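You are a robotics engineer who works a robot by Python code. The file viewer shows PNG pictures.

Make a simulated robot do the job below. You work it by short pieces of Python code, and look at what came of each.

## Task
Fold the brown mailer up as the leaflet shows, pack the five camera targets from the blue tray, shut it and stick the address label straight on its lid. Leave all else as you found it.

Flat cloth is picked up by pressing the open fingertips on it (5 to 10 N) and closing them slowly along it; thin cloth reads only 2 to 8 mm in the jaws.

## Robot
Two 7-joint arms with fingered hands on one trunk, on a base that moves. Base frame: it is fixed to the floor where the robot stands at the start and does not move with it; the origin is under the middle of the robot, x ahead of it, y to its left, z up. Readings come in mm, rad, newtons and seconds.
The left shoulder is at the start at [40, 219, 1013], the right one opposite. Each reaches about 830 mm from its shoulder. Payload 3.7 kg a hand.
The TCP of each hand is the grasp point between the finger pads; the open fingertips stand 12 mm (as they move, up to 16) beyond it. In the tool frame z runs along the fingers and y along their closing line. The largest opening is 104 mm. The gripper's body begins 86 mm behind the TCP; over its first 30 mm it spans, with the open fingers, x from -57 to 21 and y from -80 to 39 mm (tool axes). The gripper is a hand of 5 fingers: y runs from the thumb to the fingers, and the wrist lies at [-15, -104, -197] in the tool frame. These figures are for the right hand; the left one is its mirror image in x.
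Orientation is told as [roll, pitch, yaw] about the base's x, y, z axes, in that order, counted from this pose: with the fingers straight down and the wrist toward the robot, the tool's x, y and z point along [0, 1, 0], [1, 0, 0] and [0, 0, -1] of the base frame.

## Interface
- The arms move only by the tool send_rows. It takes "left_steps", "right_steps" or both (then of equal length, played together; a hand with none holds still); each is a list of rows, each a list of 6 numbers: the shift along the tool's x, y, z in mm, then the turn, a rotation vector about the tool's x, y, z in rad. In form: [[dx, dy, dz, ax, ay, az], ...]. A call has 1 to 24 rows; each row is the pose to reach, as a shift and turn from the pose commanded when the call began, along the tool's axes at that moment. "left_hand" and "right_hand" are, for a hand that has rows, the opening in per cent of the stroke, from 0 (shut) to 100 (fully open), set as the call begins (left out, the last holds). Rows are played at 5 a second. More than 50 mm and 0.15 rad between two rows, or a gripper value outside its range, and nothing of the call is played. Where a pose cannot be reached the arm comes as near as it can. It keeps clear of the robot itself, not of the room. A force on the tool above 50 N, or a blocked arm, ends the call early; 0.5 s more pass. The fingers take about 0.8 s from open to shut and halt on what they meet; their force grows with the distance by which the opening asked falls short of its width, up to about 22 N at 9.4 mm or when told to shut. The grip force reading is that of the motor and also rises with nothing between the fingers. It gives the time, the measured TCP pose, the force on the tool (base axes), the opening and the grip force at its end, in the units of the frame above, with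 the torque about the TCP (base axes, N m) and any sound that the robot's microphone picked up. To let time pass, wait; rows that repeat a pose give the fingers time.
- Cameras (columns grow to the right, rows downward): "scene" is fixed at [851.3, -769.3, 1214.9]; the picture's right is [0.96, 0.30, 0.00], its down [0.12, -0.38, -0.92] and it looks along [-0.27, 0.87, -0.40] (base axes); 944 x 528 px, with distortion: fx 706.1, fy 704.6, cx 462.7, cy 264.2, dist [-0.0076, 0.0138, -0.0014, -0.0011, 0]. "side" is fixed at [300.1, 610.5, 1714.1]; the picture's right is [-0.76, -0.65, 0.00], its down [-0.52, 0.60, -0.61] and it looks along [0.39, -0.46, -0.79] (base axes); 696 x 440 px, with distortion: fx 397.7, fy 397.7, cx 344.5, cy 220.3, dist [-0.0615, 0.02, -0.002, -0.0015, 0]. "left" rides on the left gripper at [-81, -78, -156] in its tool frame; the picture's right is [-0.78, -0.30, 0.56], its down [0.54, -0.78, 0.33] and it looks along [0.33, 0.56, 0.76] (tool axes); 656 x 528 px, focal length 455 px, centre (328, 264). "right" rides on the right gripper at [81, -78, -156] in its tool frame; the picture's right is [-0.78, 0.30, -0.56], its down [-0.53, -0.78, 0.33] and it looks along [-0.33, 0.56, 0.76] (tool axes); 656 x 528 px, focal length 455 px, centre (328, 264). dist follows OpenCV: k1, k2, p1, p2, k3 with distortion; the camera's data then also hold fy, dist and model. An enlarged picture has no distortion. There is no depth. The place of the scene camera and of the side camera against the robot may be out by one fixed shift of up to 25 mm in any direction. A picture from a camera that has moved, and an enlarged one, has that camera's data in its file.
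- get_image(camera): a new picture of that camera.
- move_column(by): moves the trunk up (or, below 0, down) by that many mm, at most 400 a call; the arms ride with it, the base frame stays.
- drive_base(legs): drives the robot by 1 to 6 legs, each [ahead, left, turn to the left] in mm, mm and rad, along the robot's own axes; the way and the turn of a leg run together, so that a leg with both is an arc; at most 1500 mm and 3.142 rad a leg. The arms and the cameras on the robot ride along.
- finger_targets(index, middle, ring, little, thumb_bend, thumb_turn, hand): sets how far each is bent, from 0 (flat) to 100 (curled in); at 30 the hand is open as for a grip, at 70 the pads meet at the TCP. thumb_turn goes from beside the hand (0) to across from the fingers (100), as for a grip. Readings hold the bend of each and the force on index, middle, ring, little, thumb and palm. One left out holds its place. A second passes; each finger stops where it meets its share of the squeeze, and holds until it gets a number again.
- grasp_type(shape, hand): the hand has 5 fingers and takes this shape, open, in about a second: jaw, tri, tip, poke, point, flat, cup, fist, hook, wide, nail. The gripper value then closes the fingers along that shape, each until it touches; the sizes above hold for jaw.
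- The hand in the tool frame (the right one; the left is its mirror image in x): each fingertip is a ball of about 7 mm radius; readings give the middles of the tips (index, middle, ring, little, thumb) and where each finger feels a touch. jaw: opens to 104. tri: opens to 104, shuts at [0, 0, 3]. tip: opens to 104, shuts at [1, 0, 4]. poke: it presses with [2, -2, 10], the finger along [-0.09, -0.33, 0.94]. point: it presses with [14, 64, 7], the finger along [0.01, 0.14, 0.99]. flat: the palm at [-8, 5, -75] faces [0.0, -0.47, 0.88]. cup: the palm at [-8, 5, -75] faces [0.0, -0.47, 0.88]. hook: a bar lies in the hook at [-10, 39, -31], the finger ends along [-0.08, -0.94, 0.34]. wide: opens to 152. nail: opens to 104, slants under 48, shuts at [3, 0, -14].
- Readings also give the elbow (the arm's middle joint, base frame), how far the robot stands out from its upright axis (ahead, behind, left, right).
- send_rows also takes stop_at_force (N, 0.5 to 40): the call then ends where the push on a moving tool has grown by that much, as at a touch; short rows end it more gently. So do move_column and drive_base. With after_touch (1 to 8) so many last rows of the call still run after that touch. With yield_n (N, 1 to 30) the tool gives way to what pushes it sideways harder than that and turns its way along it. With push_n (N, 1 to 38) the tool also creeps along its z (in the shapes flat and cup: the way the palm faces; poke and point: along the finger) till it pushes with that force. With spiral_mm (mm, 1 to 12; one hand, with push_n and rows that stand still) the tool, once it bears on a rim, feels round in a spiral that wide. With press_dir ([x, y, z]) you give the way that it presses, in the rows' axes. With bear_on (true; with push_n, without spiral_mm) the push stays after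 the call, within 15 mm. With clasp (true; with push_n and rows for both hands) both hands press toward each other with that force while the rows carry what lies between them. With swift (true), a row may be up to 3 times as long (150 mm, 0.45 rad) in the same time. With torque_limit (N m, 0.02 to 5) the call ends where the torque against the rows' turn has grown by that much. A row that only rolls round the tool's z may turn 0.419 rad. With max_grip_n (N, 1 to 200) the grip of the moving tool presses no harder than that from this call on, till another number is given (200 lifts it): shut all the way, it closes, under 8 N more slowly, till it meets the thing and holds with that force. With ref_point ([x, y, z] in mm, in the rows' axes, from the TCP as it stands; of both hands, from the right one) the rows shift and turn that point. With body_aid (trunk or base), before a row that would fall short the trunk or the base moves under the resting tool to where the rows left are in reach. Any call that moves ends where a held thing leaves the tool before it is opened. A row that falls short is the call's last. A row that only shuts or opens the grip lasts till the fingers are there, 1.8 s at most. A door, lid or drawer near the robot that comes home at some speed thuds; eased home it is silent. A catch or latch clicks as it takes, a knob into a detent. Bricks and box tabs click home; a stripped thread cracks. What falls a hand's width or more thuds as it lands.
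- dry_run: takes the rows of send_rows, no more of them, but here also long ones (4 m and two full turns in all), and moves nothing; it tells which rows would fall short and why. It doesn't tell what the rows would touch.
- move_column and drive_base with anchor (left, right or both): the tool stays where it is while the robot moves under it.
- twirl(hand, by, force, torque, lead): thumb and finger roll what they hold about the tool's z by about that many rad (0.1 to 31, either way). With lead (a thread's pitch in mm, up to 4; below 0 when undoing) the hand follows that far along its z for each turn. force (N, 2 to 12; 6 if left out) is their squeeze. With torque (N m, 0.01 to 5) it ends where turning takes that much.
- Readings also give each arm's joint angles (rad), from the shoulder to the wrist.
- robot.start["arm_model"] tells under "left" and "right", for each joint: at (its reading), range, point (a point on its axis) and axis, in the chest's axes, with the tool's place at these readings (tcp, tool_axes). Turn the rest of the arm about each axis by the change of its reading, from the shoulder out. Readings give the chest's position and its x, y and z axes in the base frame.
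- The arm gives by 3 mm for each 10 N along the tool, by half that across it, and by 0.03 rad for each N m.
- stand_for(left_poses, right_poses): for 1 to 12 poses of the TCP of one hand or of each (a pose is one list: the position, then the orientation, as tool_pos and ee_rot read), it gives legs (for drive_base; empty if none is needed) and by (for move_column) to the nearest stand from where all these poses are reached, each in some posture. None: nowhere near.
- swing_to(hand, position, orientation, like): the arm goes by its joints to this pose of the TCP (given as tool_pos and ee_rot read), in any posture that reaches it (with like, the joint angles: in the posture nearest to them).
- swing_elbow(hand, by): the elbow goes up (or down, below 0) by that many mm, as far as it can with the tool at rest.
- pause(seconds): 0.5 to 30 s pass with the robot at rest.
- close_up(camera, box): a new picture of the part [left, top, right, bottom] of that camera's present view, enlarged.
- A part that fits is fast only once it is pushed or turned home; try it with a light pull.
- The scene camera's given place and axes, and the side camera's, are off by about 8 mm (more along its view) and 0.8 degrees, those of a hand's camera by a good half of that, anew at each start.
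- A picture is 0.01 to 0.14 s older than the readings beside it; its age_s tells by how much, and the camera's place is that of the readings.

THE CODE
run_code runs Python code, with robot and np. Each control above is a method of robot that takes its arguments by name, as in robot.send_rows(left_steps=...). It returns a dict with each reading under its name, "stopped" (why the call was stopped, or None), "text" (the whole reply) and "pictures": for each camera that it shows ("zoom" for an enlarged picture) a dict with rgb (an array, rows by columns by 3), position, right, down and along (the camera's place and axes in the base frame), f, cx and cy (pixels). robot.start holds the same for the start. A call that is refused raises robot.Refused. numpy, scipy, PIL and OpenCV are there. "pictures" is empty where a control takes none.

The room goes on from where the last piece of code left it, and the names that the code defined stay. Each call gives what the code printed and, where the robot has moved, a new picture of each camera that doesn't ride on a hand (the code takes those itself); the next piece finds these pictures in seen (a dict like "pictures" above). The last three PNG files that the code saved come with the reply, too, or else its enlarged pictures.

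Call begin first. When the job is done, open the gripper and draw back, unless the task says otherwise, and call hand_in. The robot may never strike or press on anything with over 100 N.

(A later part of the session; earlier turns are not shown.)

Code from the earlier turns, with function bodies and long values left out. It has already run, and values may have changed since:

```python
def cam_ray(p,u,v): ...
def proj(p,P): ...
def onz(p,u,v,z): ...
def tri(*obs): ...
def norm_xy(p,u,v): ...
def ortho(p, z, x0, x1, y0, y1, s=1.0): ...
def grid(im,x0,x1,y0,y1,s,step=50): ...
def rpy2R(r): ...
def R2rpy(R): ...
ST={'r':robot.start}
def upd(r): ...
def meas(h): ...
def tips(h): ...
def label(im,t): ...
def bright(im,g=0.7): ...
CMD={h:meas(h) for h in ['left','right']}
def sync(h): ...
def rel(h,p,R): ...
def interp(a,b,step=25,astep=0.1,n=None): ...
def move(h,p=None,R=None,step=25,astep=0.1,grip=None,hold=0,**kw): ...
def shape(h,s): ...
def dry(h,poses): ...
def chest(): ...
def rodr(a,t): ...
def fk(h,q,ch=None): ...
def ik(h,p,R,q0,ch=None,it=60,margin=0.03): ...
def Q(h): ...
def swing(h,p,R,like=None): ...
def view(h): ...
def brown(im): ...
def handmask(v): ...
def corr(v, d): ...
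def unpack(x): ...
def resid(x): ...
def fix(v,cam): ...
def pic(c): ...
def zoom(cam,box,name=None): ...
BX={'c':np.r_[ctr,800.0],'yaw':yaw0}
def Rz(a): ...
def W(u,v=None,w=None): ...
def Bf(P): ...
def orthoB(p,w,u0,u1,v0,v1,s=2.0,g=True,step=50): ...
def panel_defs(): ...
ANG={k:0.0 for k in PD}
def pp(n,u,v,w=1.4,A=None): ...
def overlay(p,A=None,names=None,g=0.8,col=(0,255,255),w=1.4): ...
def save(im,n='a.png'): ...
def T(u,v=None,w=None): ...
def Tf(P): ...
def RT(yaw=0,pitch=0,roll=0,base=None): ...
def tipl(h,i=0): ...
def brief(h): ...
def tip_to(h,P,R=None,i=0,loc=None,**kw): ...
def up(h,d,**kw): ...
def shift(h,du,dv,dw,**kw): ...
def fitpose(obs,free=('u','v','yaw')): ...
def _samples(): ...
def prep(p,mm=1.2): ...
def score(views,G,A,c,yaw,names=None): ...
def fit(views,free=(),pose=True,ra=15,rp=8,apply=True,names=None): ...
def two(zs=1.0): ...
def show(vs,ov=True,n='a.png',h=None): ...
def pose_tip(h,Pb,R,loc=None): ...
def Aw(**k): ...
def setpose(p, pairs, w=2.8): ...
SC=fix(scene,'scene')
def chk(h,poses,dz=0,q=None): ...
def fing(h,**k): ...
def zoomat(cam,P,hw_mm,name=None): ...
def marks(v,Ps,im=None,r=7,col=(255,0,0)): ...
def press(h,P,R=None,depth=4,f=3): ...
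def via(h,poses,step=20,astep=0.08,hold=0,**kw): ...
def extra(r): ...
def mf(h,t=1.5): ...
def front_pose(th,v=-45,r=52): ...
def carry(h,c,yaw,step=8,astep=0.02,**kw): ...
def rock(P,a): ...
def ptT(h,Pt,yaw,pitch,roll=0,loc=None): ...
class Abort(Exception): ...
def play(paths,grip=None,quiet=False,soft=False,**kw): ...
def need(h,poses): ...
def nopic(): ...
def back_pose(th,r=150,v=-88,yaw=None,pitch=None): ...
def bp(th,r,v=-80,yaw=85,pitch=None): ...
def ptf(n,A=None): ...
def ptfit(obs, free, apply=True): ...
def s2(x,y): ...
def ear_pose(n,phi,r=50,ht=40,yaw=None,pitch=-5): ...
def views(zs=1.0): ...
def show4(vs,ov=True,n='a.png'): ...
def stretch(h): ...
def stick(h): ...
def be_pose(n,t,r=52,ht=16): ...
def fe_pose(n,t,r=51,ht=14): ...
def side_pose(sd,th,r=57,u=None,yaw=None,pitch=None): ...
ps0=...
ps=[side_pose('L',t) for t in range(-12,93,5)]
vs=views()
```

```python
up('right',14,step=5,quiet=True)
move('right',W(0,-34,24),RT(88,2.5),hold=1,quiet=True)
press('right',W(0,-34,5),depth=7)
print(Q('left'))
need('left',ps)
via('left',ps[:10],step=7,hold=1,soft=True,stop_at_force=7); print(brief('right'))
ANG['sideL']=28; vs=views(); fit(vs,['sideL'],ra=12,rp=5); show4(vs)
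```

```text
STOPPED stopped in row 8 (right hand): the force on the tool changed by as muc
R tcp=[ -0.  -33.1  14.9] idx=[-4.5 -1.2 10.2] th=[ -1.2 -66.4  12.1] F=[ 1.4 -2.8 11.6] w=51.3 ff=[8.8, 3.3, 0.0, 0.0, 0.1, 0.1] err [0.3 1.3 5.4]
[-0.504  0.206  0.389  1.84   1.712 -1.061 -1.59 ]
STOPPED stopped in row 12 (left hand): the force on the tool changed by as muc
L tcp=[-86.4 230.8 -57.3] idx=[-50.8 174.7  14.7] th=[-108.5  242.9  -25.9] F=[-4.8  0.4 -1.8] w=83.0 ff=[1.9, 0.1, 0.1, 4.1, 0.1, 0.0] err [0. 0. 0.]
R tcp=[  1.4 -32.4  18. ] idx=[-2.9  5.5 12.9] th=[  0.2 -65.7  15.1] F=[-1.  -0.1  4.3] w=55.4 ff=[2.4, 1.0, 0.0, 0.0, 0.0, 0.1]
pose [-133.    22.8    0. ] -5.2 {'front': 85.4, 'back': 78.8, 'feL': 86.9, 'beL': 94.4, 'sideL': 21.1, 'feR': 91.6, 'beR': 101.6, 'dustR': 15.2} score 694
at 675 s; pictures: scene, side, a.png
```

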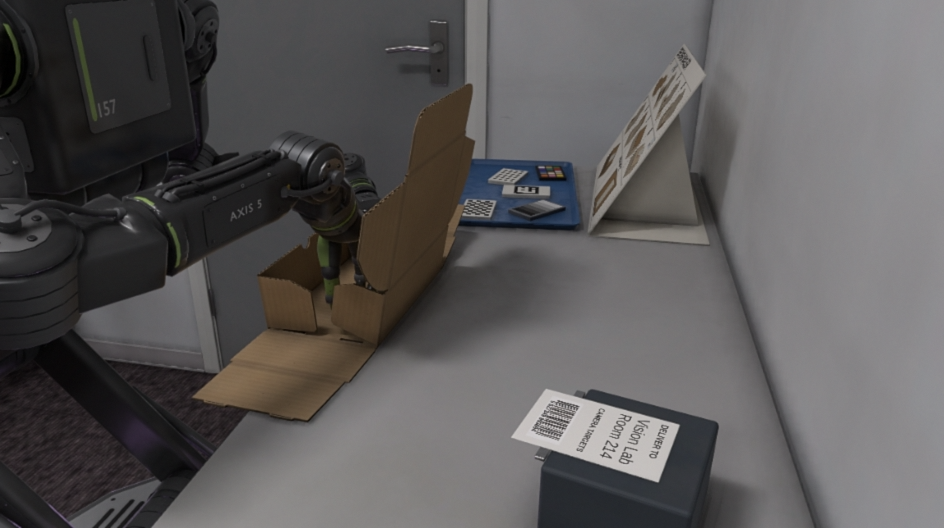

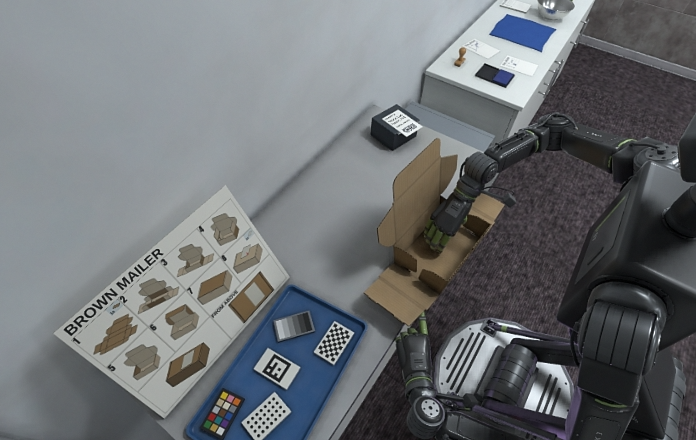

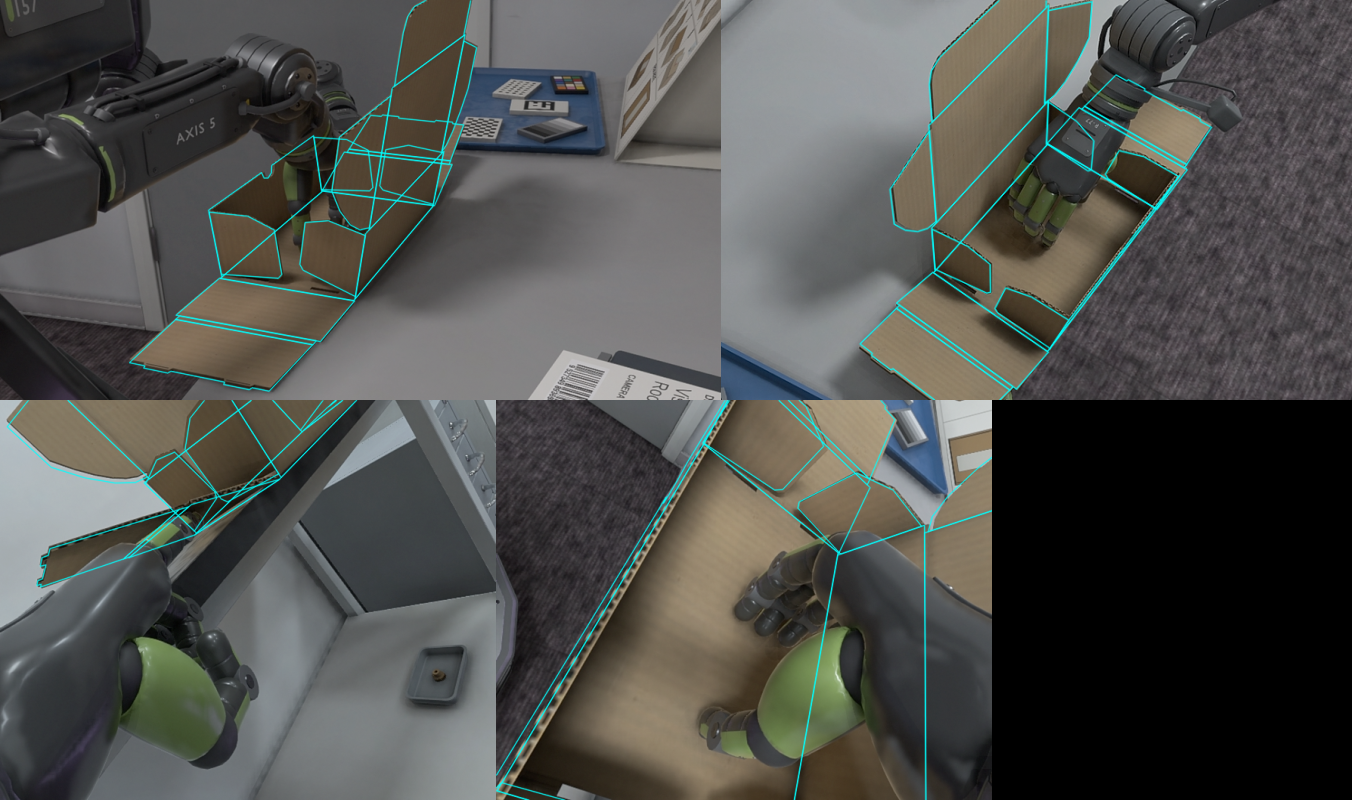

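```python
sync('right'); sync('left')
def side_pose(sd,th,r=57,u=None,yaw=None,pitch=None):
    s=1 if sd=='L' else -1; h='left' if s>0 else 'right'
    u=np.interp(th,[58,88],[-58,-20]) if u is None else u
    yaw=np.interp(th,[58,88],[35,65]) if yaw is None else yaw
    pitch=np.interp(th,[15,55],[-38,-12]) if pitch is None else pitch
    return pose_tip(h,pp('side'+sd,u,s*(115.5+r),-7.5,Aw(**{'side'+sd:th})),RT(-s*yaw,pitch))
via('left',[side_pose('L',22)],step=4,hold=1)
up('right',-6,step=1.5,hold=2)
ps=[side_pose('L',t) for t in range(26,87,4)]; need('left',ps)
via('left',ps,step=7,hold=1,soft=True,stop_at_force=8); print(brief('right'))
ANG['sideL']=82; vs=views(); fit(vs,['sideL','feL','front','back'],ra=8,rp=5); show4(vs)
```

```text
L tcp=[-106.1  222.8  -59. ] idx=[-63.4 168.1  17.6] th=[-129.6  229.7  -26.9] F=[ 0.7  0.5 -0.6] w=85.9 ff=[1.1, 0.0, 0.0, 0.0, 0.0, 0.0] err [ 2.7  0.9 -0.6]
R tcp=[  0.6 -29.2  15.2] idx=[-3.7  2.9 11.8] th=[ -0.8 -62.4  11.8] F=[ 0.8 -1.  11.8] w=52.3 ff=[8.6, 2.7, 0.1, 0.0, 0.1, 0.1] err [-1.1  2.4  3.2]
L tcp=[-52.  215.9  16.4] idx=[-27.4 125.7  64.2] th=[-63.7 221.6  54.8] F=[-0.9  2.  -1.8] w=86.8 ff=[1.5, 0.1, 0.0, 0.0, 0.0, 0.1] err [ 1.7 -0.1  0.9]
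R tcp=[  0.3 -30.3  14.1] idx=[-4.5  3.6  9.8] th=[ -1.  -63.5  10.6] F=[-0.6 -1.1 12.6] w=51.8 ff=[10.8, 1.8, 0.0, 0.1, 0.1, 0.0]
pose [-136.9   12.8    0. ] -0.7 {'front': 87.8, 'back': 80.6, 'feL': 82.7, 'beL': 94.4, 'sideL': 79.7, 'feR': 91.6, 'beR': 101.6, 'dustR': 15.2} score 725
at 687 s; pictures: scene, side, a.png
```

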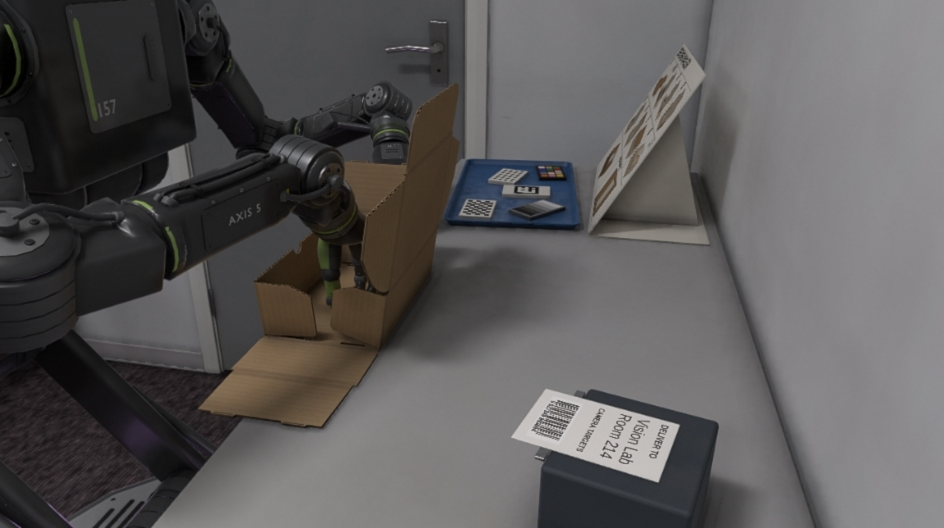

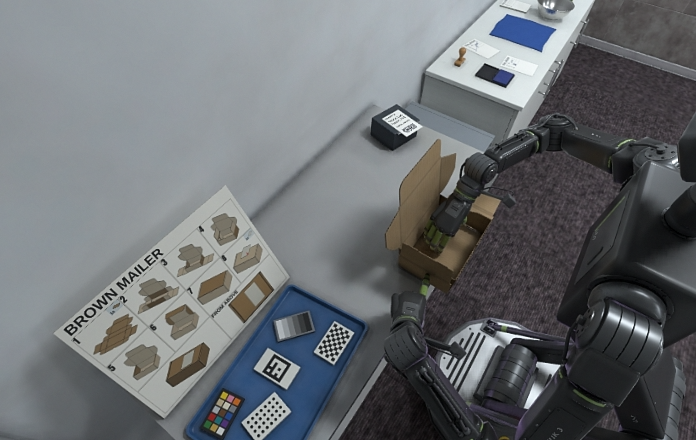

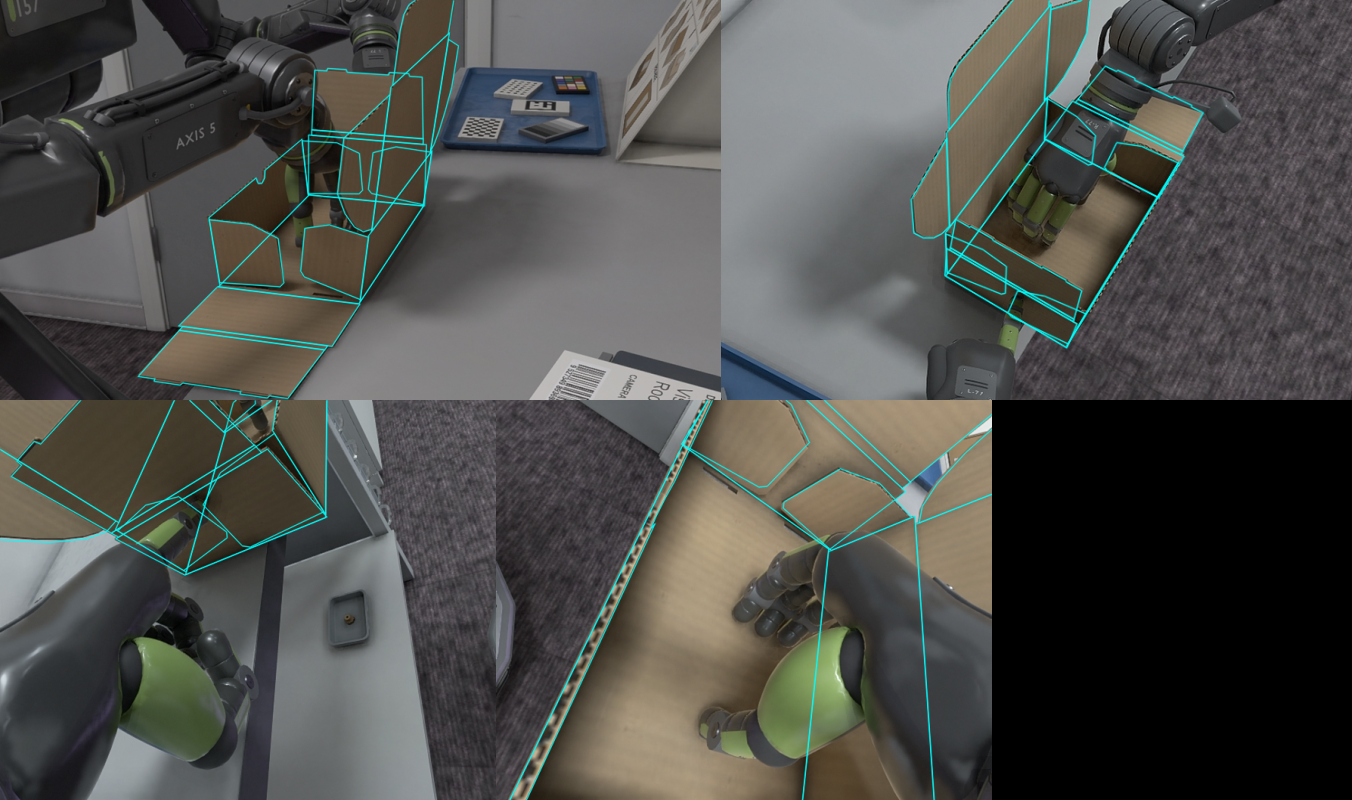

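```python
ANG['feL']=89
def roll_pt(sd,rho,r=52,u=0,side=90,off=7.5):
    s=1 if sd=='L' else -1
    return pp('in'+sd,u,s*(195+r),-off,Aw(**{'side'+sd:side,'strip'+sd:rho/2,'in'+sd:rho/2}))
def rollA(sd,rho,r=52,side=90):
    s=1 if sd=='L' else -1; h='left' if s>0 else 'right'
    return pose_tip(h,roll_pt(sd,rho,r,side=side),RT(-s*82,np.interp(rho,[0,105],[-8,26])))
ps0=[side_pose('L',86,u=-8,yaw=75),rollA('L',0,r=5,side=86),rollA('L',0,r=52,side=86)]
ps=[rollA('L',t) for t in range(0,71,7)]
need('left',ps0+ps+[rollA('L',105)])
via('left',ps0,step=8,soft=True,stop_at_force=8); via('left',ps,step=7,hold=1,soft=True,stop_at_force=8); print(brief('right'))
ANG.update(sideL=90,stripL=32,inL=32); vs=views(); fit(vs,['rollL','sideL','stripL','inL','front','back'],ra=10,rp=5); show4(vs)
```

```text
L tcp=[ -0.4 227.3  98.1] idx=[  7.5 135.  137.6] th=[ -9.4 233.9 137.1] F=[-0.6 -0.4 -0.1] w=85.2 ff=[0.5, 0.0, 0.0, 0.0, 0.1, 0.0] err [ 0.9 -1.9  1.7]
L tcp=[ -0.9 166.3 108.6] idx=[  6.2  65.1 110.5] th=[ -7.8 157.6 147.6] F=[0.1 0.9 2.6] w=85.0 ff=[1.9, 0.0, 0.1, 0.0, 0.0, 0.0] err [ 1.3 -1.6 -1.1]
R tcp=[  1.8 -20.3  14.1] idx=[ 0.4 12.6  9.7] th=[ -2.1 -53.3  10.6] F=[-1.7 -0.6 12.7] w=52.6 ff=[11.7, 1.1, 0.0, 0.1, 0.1, 0.1]
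pose [-137.4   12.5    0. ] -0.6 {'front': 88.1, 'back': 80.4, 'feL': 89.0, 'beL': 94.4, 'sideL': 92.0, 'stripL': 30.7, 'inL': 30.7, 'feR': 91.6, 'beR': 101.6, 'dustR': 15.2} score 747
at 696 s; pictures: scene, side, a.png
```

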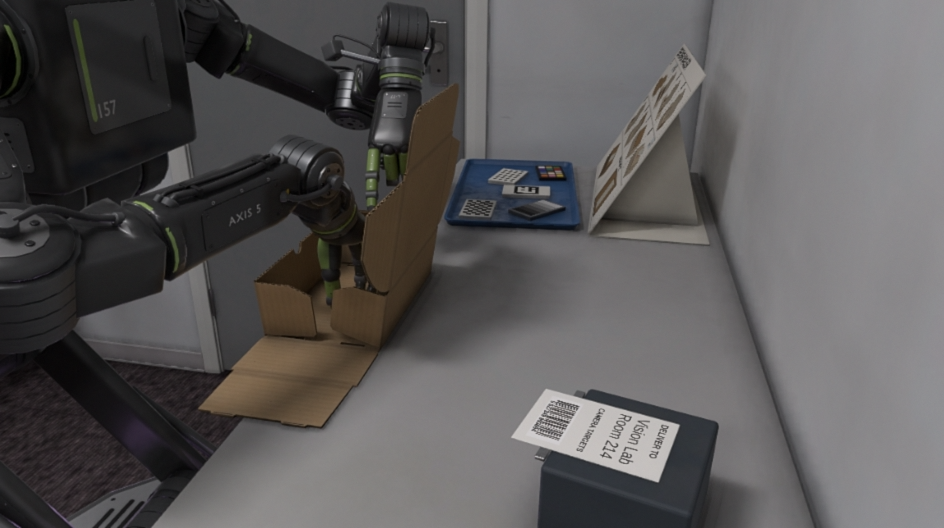

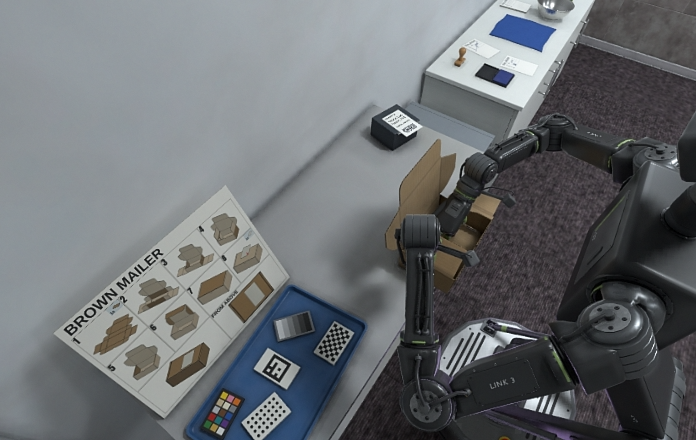

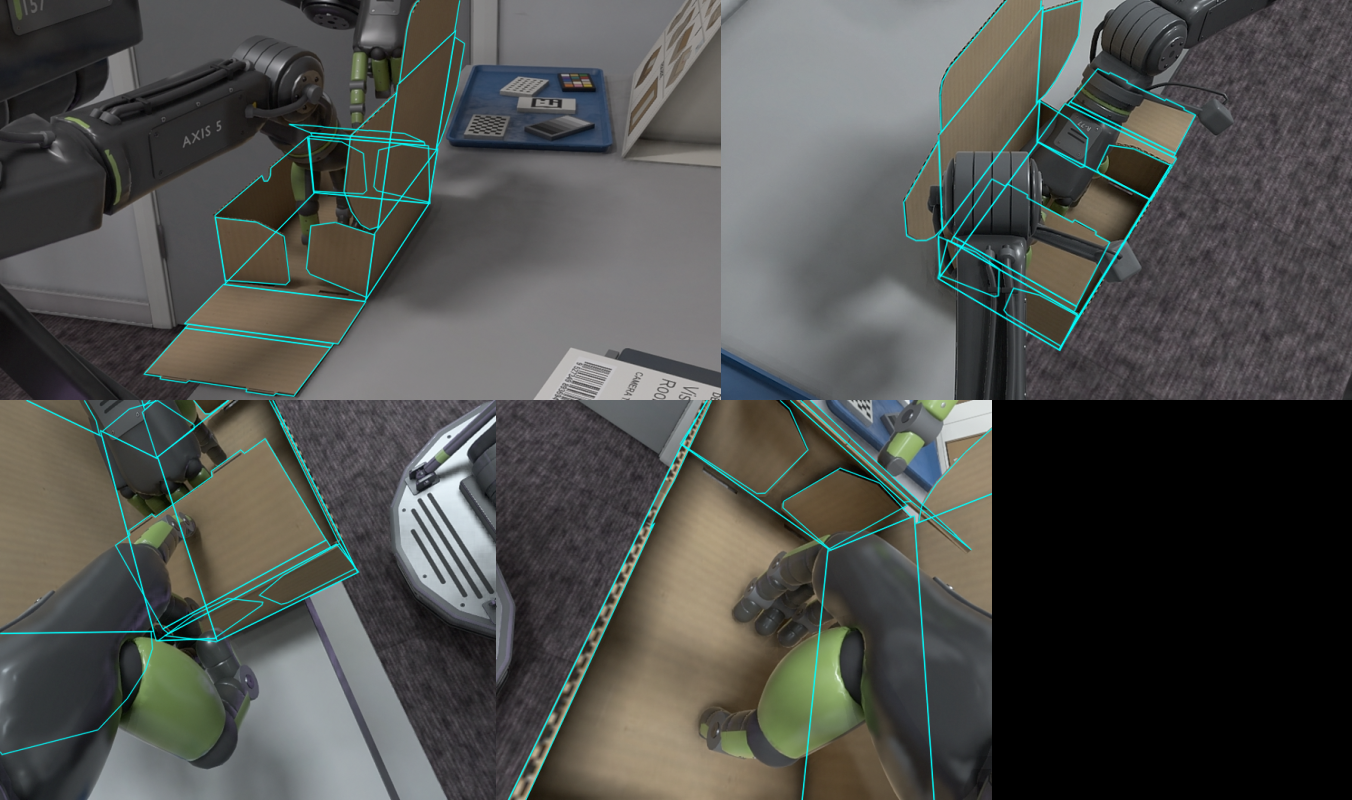

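```python
up('right',10,step=3,quiet=True); shift('right',0,-20,0,step=6,quiet=True); up('right',-10,step=2,hold=2)
vs=views(); fit(vs,['rollL','sideL'],ra=6,rp=5)
ps=[rollA('L',t) for t in range(76,119,6)]; need('left',ps)
via('left',ps,step=7,hold=1,soft=True,stop_at_force=8); print(brief('right'))
ANG.update(sideL=90,stripL=55,inL=55); vs=views(); fit(vs,['rollL','sideL','stripL','inL','front','back'],ra=10,rp=4); show4(vs)
```

```text
R tcp=[  3.  -40.2  14.3] idx=[ 0.6 -9.  10.6] th=[ -1.  -73.2  11. ] F=[-2.5 -0.9  9.5] w=51.4 ff=[9.2, 0.4, 0.1, 0.0, 0.1, 0.1] err [-0.5  1.2  2.3]
pose [-135.    -1.4    0. ] 3.4 {'front': 88.1, 'back': 80.4, 'feL': 89.0, 'beL': 94.4, 'sideL': 93.2, 'stripL': 34.0, 'inL': 34.0, 'feR': 91.6, 'beR': 101.6, 'dustR': 15.2} score 359
STOPPED stopped in row 7 (left hand): the force on the tool changed by as much
L tcp=[ -2.  155.2 105.9] idx=[-5.5 57.6 94.8] th=[ -7.9 141.  143.4] F=[2.7 2.7 5.7] w=82.8 ff=[6.7, 0.0, 0.0, 0.0, 0.0, 0.0] err [0. 0. 0.]
R tcp=[ -0.2 -26.9  15.9] idx=[-0.   8.9 11.4] th=[ -6.5 -59.5  12.4] F=[-1.8 -0.8  1.4] w=53.1 ff=[0.4, 1.0, 0.0, 0.0, 0.1, 2.1]
pose [-133.4  -13.1    0. ] 3.5 {'front': 88.1, 'back': 80.8, 'feL': 89.0, 'beL': 94.4, 'sideL': 104.5, 'stripL': 59.0, 'inL': 61.8, 'feR': 91.6, 'beR': 101.6, 'dustR': 15.2} score 436
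at 703 s; pictures: scene, side, a.png
```

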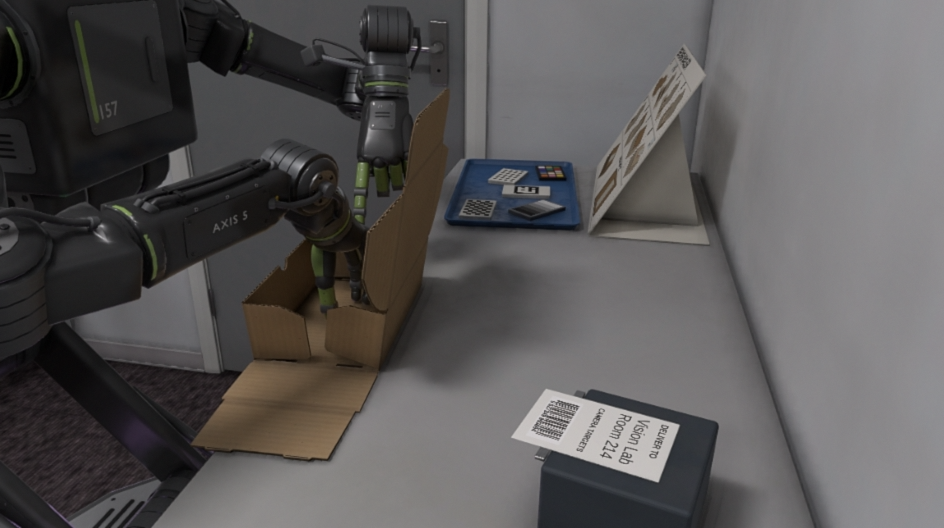

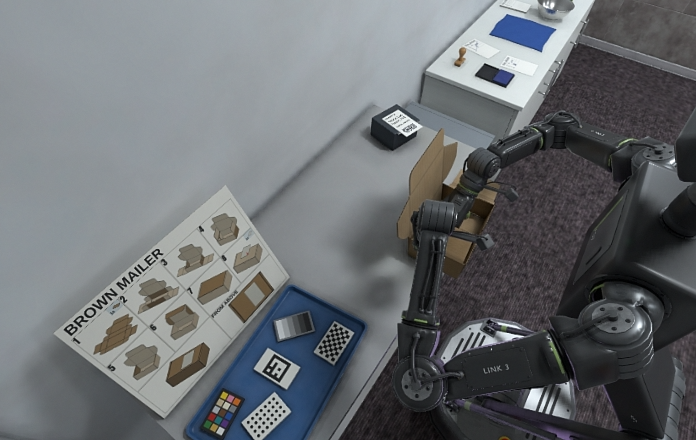

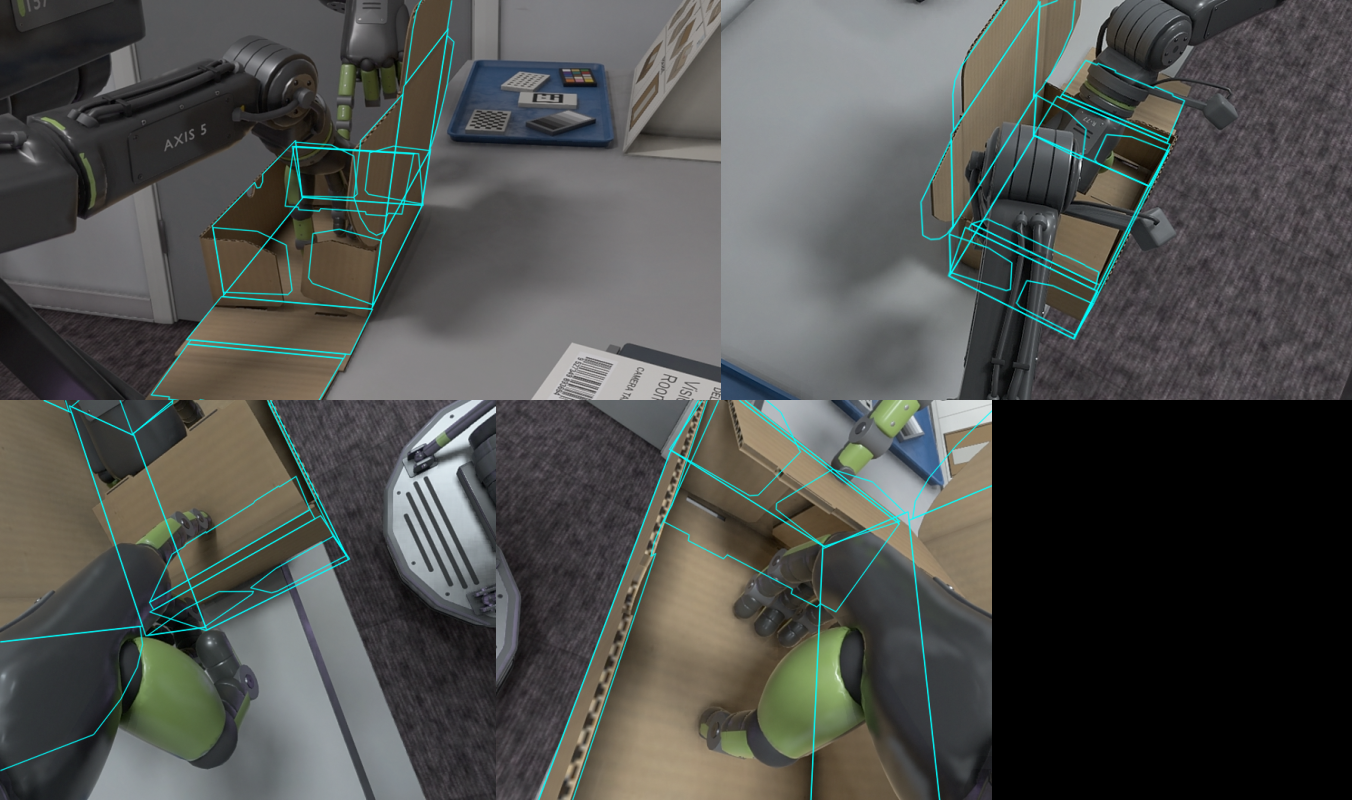

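```python
sync('right'); sync('left')
up('right',-5,step=1.5,hold=1)
p,R=CMD['left']; via('left',[(p+Rz(BX['yaw'])@[0,12,28],R),(p+Rz(BX['yaw'])@[0,45,62],R),(p+Rz(BX['yaw'])@[0,110,75],RT(-82,5))],step=8,hold=1,soft=True)
ANG.update(sideL=65,stripL=20,inL=20,back=80,front=87)
sc_=pic('scene'); sd_=pic('side')
ptfit([(SC,'inR',65,-265.5,329,459),(SC,'inR',-65,-265.5,192,446),(SC,'base',71.5,-115.5,380,370),(SC,'front',-143.5,-112.5,243,303)],[])
vs=views(); fit(vs,['sideL','rollL','front','back'],ra=25,rp=5); fit(vs,['sideL','rollL','front','back','feL','beL'],ra=8,rp=3); show4(vs)
```

```text
R tcp=[ -1.7 -12.6  14.1] idx=[-0.9 19.2 10.1] th=[ -8.2 -47.   11.1] F=[-2.2 -3.3  9.9] w=51.6 ff=[9.9, 1.3, 0.1, 0.1, 0.5, 2.6] err [-0.5  2.5  3.2]
L tcp=[ -2.7 276.2 181.6] idx=[ -2.  177.4 194.3] th=[ -9.9 272.5 222. ] F=[-0.  -0.1 -0.4] w=83.9 ff=[0.0, 0.0, 0.1, 0.1, 0.0, 0.0] err [-0.1 -0.8  0.7]
pose [-131.6  -34.7    0. ] 3.9 {'front': 87.0, 'back': 80.0, 'feL': 89.0, 'beL': 94.4, 'sideL': 65.0, 'stripL': 20.0, 'inL': 20.0, 'feR': 91.6, 'beR': 101.6, 'dustR': 15.2} rms 0.9
pose [-131.4  -37.     0. ] 3.4 {'front': 88.2, 'back': 80.6, 'feL': 89.0, 'beL': 94.4, 'sideL': 68.1, 'stripL': 18.9, 'inL': 18.9, 'feR': 91.6, 'beR': 101.6, 'dustR': 15.2} score 741
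pose [-131.3  -36.5    0. ] 3.3 {'front': 87.8, 'back': 80.6, 'feL': 84.2, 'beL': 93.2, 'sideL': 69.0, 'stripL': 18.1, 'inL': 18.1, 'feR': 91.6, 'beR': 101.6, 'dustR': 15.2} score 756
at 710 s; pictures: scene, side, a.png
```

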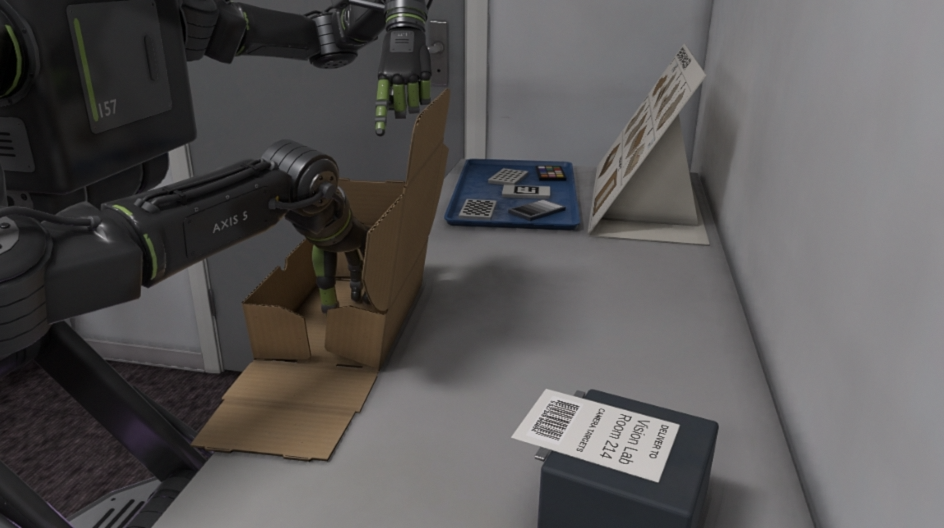

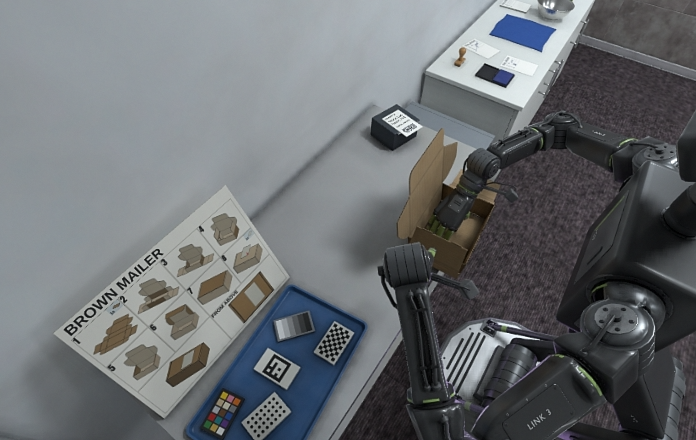

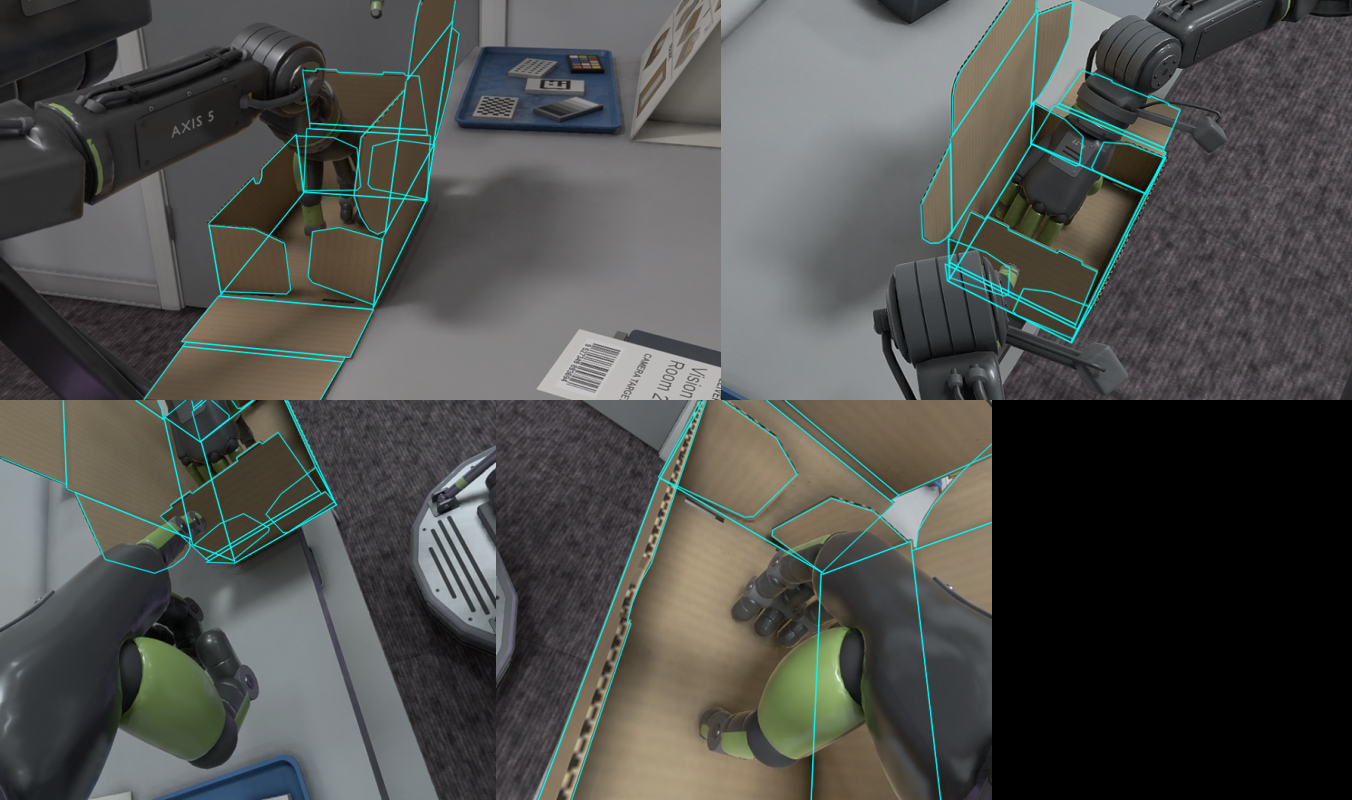

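```python
up('right',16,step=4,quiet=True)
move('right',W(0,-46,26),RT(88,1.5),step=10,hold=1,quiet=True)
press('right',W(0,-46,5),depth=7)
ps=[pose_tip('left',(30,235,150),RT(-85,0)),pose_tip('left',(105,225,70),RT(-92,-8)),pose_tip('left',(102,90,52),RT(-97,-8))]
ps2=[pose_tip('left',pp('back',71.5+50,88,-7.5,Aw(back=t)),RT(-97,-8)) for t in (78,84,88,92)]
need('left',ps+ps2); via('left',ps,step=15,quiet=True); via('left',ps2,step=3,hold=1,soft=True,stop_at_force=4)
via('left',ps[::-1],step=12,quiet=True)
ANG['back']=88; vs=views(); fit(vs,['back','sideL','beL','beR'],ra=6,rp=4); print(brief('right')); show4(vs)
```

```text
STOPPED stopped in row 10 (right hand): the force on the tool changed by as mu
R tcp=[ -0.4 -45.1  14.9] idx=[ -5.7 -13.1  10.4] th=[ -1.7 -79.1  12.7] F=[-3.6 -1.6 14.2] w=51.0 ff=[11.6, 2.6, 0.1, 0.1, 0.0, 0.0] err [-0.   1.8  6. ]
L tcp=[101.6 185.9  12.1] idx=[78.  93.  48.6] th=[ 95.3 193.5  51.8] F=[0.7 0.9 0.5] w=85.1 ff=[0.9, 0.0, 0.1, 0.0, 0.0, 0.1] err [-0.5  5.1 -4. ]
pose [-131.   -36.7    0. ] 3.3 {'front': 87.8, 'back': 88.1, 'feL': 84.2, 'beL': 83.2, 'sideL': 69.6, 'stripL': 18.1, 'inL': 18.1, 'feR': 91.6, 'beR': 101.5, 'dustR': 15.2} score 739
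R tcp=[  0.8 -44.   14.7] idx=[ -4.  -11.5  10.7] th=[ -0.6 -78.   12.5] F=[-0.   1.1 11.7] w=52.2 ff=[8.9, 3.7, 0.1, 0.1, 0.0, 0.0]
at 732 s; pictures: scene, side, a.png
```

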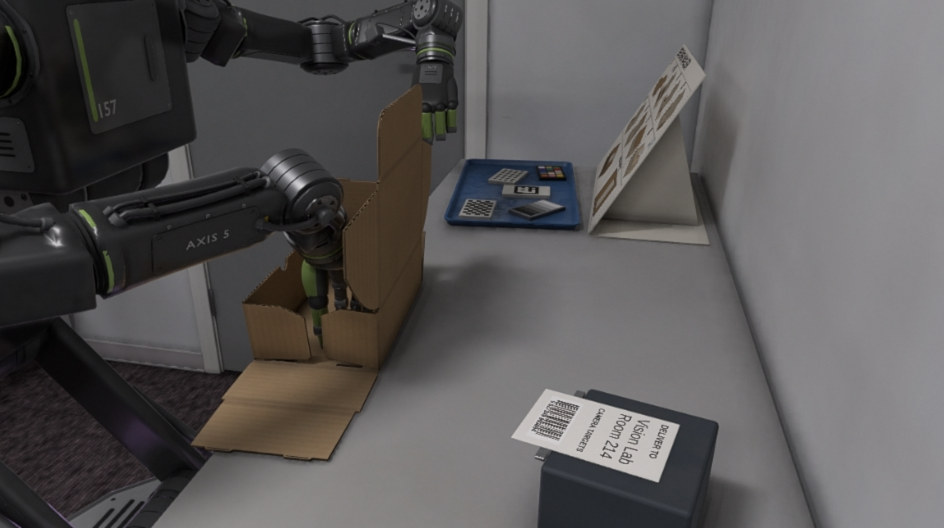

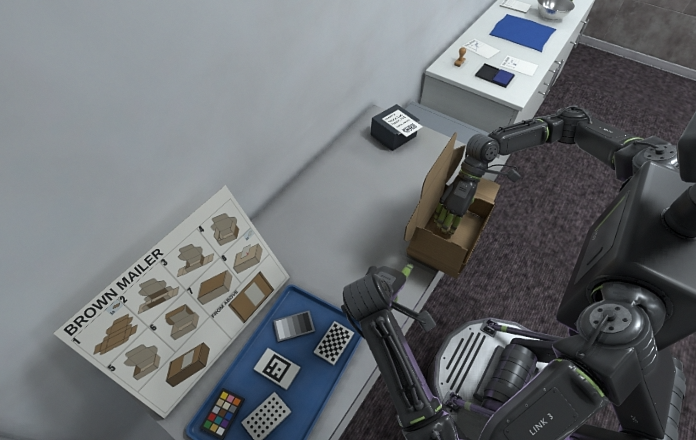

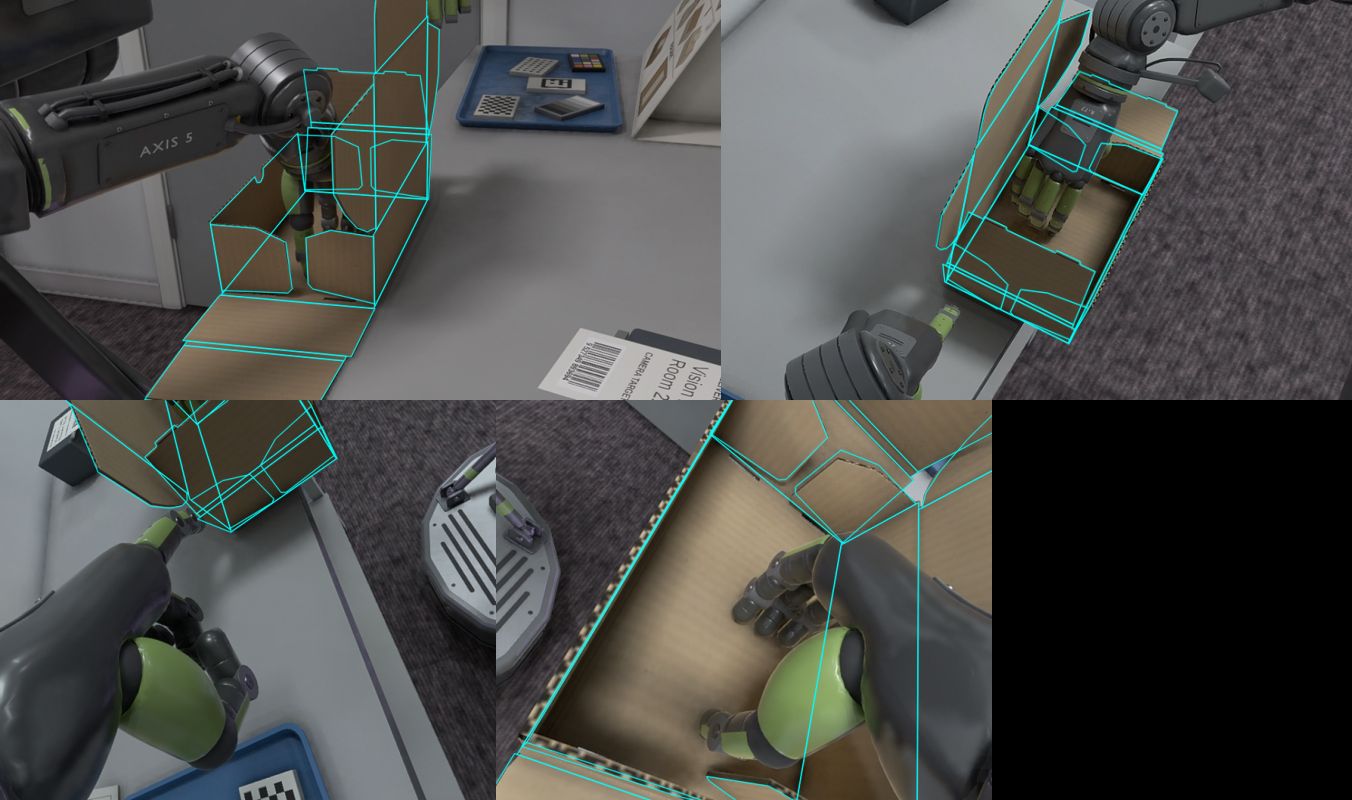

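```python
ANG.update(beL=94,feL=87)
up('left',50,step=15,quiet=True)
shape('left','jaw'); move('left',grip=65,hold=3,quiet=True); print(ST['r']['left_fingertips'])
def rollB(sd,rho,g,r=52,side=90,u=-4):
    s=1 if sd=='L' else -1; h='left' if s>0 else 'right'
    return pose_tip(h,roll_pt(sd,rho,r,u=u,side=side),RT(-s*90,0),loc=(s*11,g*0.52+7,3.5))
p0=rollB('L',25,65,side=62)
ps0=[(p0[0]+Rz(BX['yaw'])@[0,25,25],p0[1]),p0]
ps=[rollB('L',r_,65,side=s_) for s_,r_ in [(68,32),(74,36),(80,40),(86,44),(90,50)]]+[rollB('L',t,65) for t in range(57,121,7)]
chk('left',ps0+ps[::5]); need('left',ps0+ps)
via('left',ps0,step=15,quiet=True); r=via('left',ps,step=7,hold=1,soft=True,stop_at_force=7); print(brief('right'))
if r['stopped']: sync('right')
ANG.update(sideL=90,stripL=58,inL=58); vs=views(); fit(vs,['rollL','sideL','stripL','inL','front','back'],ra=8,rp=4); show4(vs)
```

```text
[[-6.2, 41.1, 4.1], [10.8, 40.6, 4.1], [28.2, 40.7, 1.3], [42.1, 41.7, -11.9], [0.3, -41.1, 3.0]]
 q [ 0.97  1.03 -0.77  2.11  1.79 -1.4  -0.55] err 0.1 0.0 elbow [-330.  502.  243.] wrist [-150.  296.  349.]
 q [ 0.94  0.97 -0.82  2.11  1.69 -1.35 -0.51] err 0.0 0.0 elbow [-319.  490.  228.] wrist [-149.  271.  324.]
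 q [ 0.98  0.91 -0.85  2.12  1.66 -1.37 -0.45] err 0.0 0.0 elbow [-303.  477.  224.] wrist [-148.  251.  329.]
 q [ 1.02  0.7  -0.95  2.08  1.5  -1.35 -0.29] err 0.0 0.0 elbow [-260.  428.  207.] wrist [-144.  182.  317.]
 q [ 0.97  0.66 -1.    2.06  1.42 -1.31 -0.3 ] err 0.0 0.0 elbow [-260.  418.  192.] wrist [-143.  167.  287.]
L tcp=[-16.8 104.3  57.6] idx=[-23.8  63.1  51.7] th=[-16.3 145.5  55.9] F=[-0.4  0.4  1.4] w=69.4 ff=[0.6, 1.5, 0.1, 0.0, 0.0, 0.0] err [-1.8  3.1 -5.3]
R tcp=[  2.3 -43.7  14.9] idx=[ -2.1 -10.9  10.4] th=[  0.9 -77.7  12.6] F=[ 0.5  1.5 13.3] w=52.1 ff=[7.7, 5.2, 0.0, 0.0, 0.0, 0.0]
pose [-131.4  -36.7    0. ] 3.4 {'front': 87.8, 'back': 88.1, 'feL': 87.0, 'beL': 94.0, 'sideL': 90.6, 'stripL': 62.7, 'inL': 61.6, 'feR': 91.6, 'beR': 101.5, 'dustR': 15.2} score 785
at 747 s; pictures: scene, side, a.png
```

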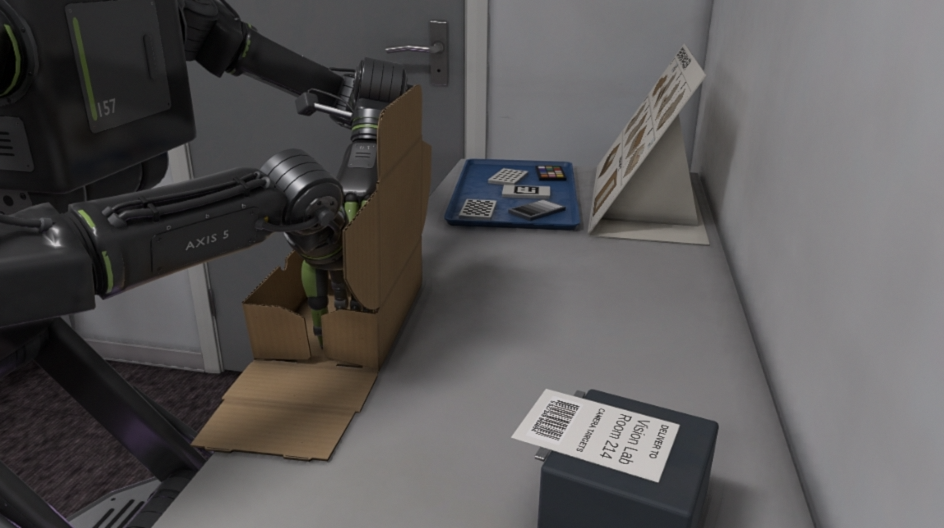

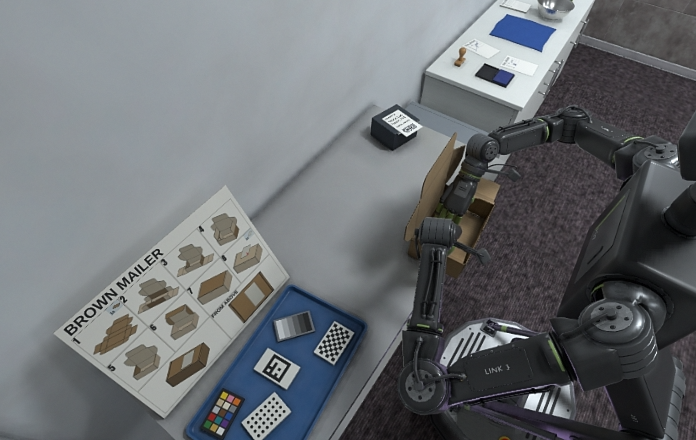

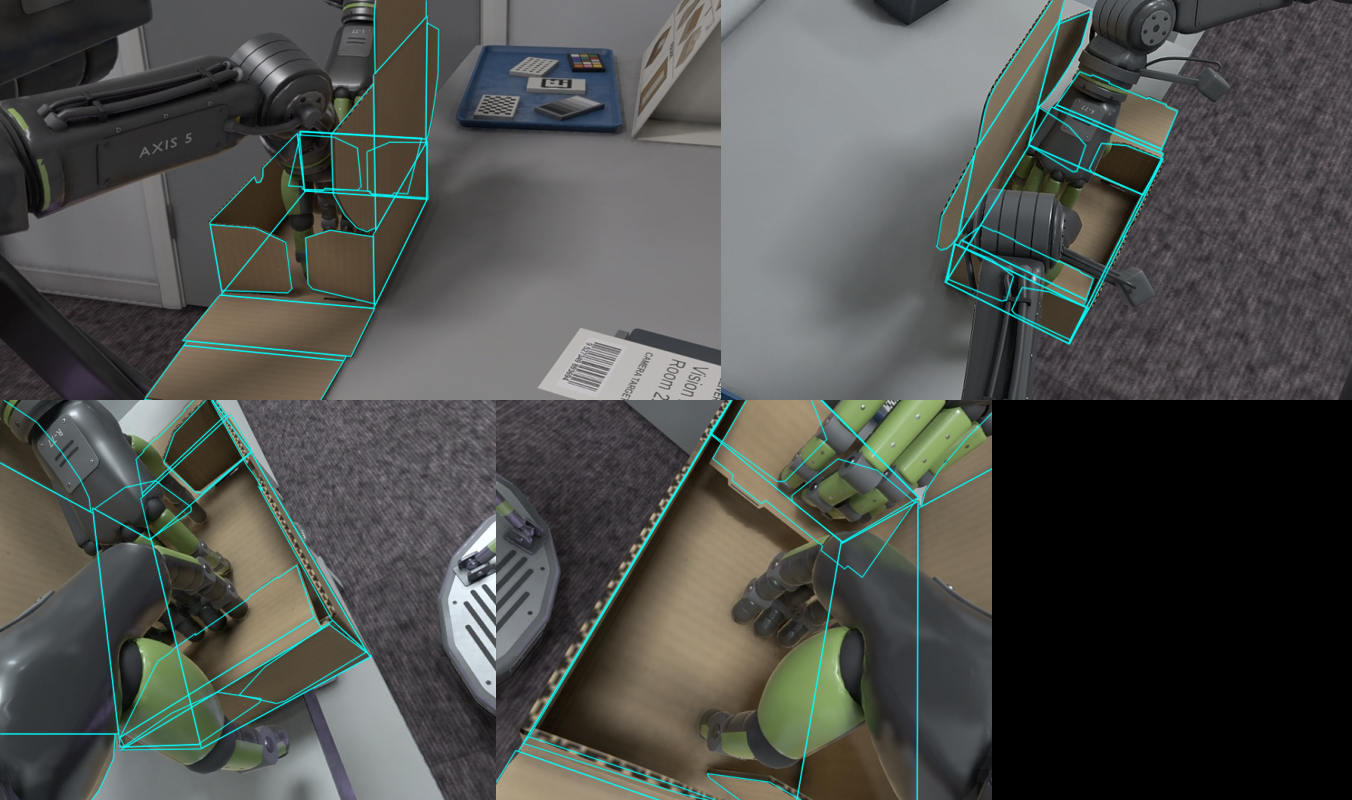

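```python
CMD['left']=(meas('left')[0],CMD['left'][1])
for rho,g in [(130,55),(138,46),(148,38),(158,30)]:
    r=play({'left':interp(CMD['left'],rollB('L',rho,g),n=3)+[rollB('L',rho,g)]*2},grip={'left':g},soft=True)
    if r['stopped']: break
ANG.update(sideL=88,stripL=79,inL=79); vs=views(); fit(vs,['rollL','sideL','stripL','inL','front','back'],ra=8,rp=4); show4(vs)
```

```text
L tcp=[-15.2 101.2  53.7] idx=[-21.6  61.9  49. ] th=[-14.2 135.3  52.3] F=[-1.3 -0.6  1.9] w=60.0 ff=[0.3, 1.6, 0.1, 0.0, 0.0, 0.1] err [-0.2  1.5 -0.3]
L tcp=[-14.9  98.7  46.2] idx=[-20.6  61.8  40.5] th=[-15.2 129.   45. ] F=[-0.2 -1.8  0.2] w=54.1 ff=[0.5, 1.3, 0.0, 0.1, 0.0, 0.0] err [ 0.1 -0.3 -1.3]
L tcp=[-15.  102.2  39.6] idx=[-21.   75.   34.3] th=[-14.9 124.7  37.9] F=[ 0.1 -1.4  1.7] w=35.2 ff=[0.6, 1.2, 0.4, 0.1, 0.1, 0.0] err [-0.   1.2 -0.7]
L tcp=[-15.2 104.6  33.5] idx=[-21.9  81.6  29.2] th=[-15.2 124.7  32.6] F=[ 0.3 -1.   0.5] w=32.4 ff=[0.6, 0.2, 0.9, 0.0, 0.0, 0.1] err [-0.2  0.6 -0.8]
pose [-131.2  -36.7    0. ] 3.2 {'front': 86.5, 'back': 88.1, 'feL': 87.0, 'beL': 94.0, 'sideL': 90.3, 'stripL': 70.1, 'inL': 68.1, 'feR': 91.6, 'beR': 101.5, 'dustR': 15.2} score 727
at 753 s; pictures: scene, side, a.png
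```

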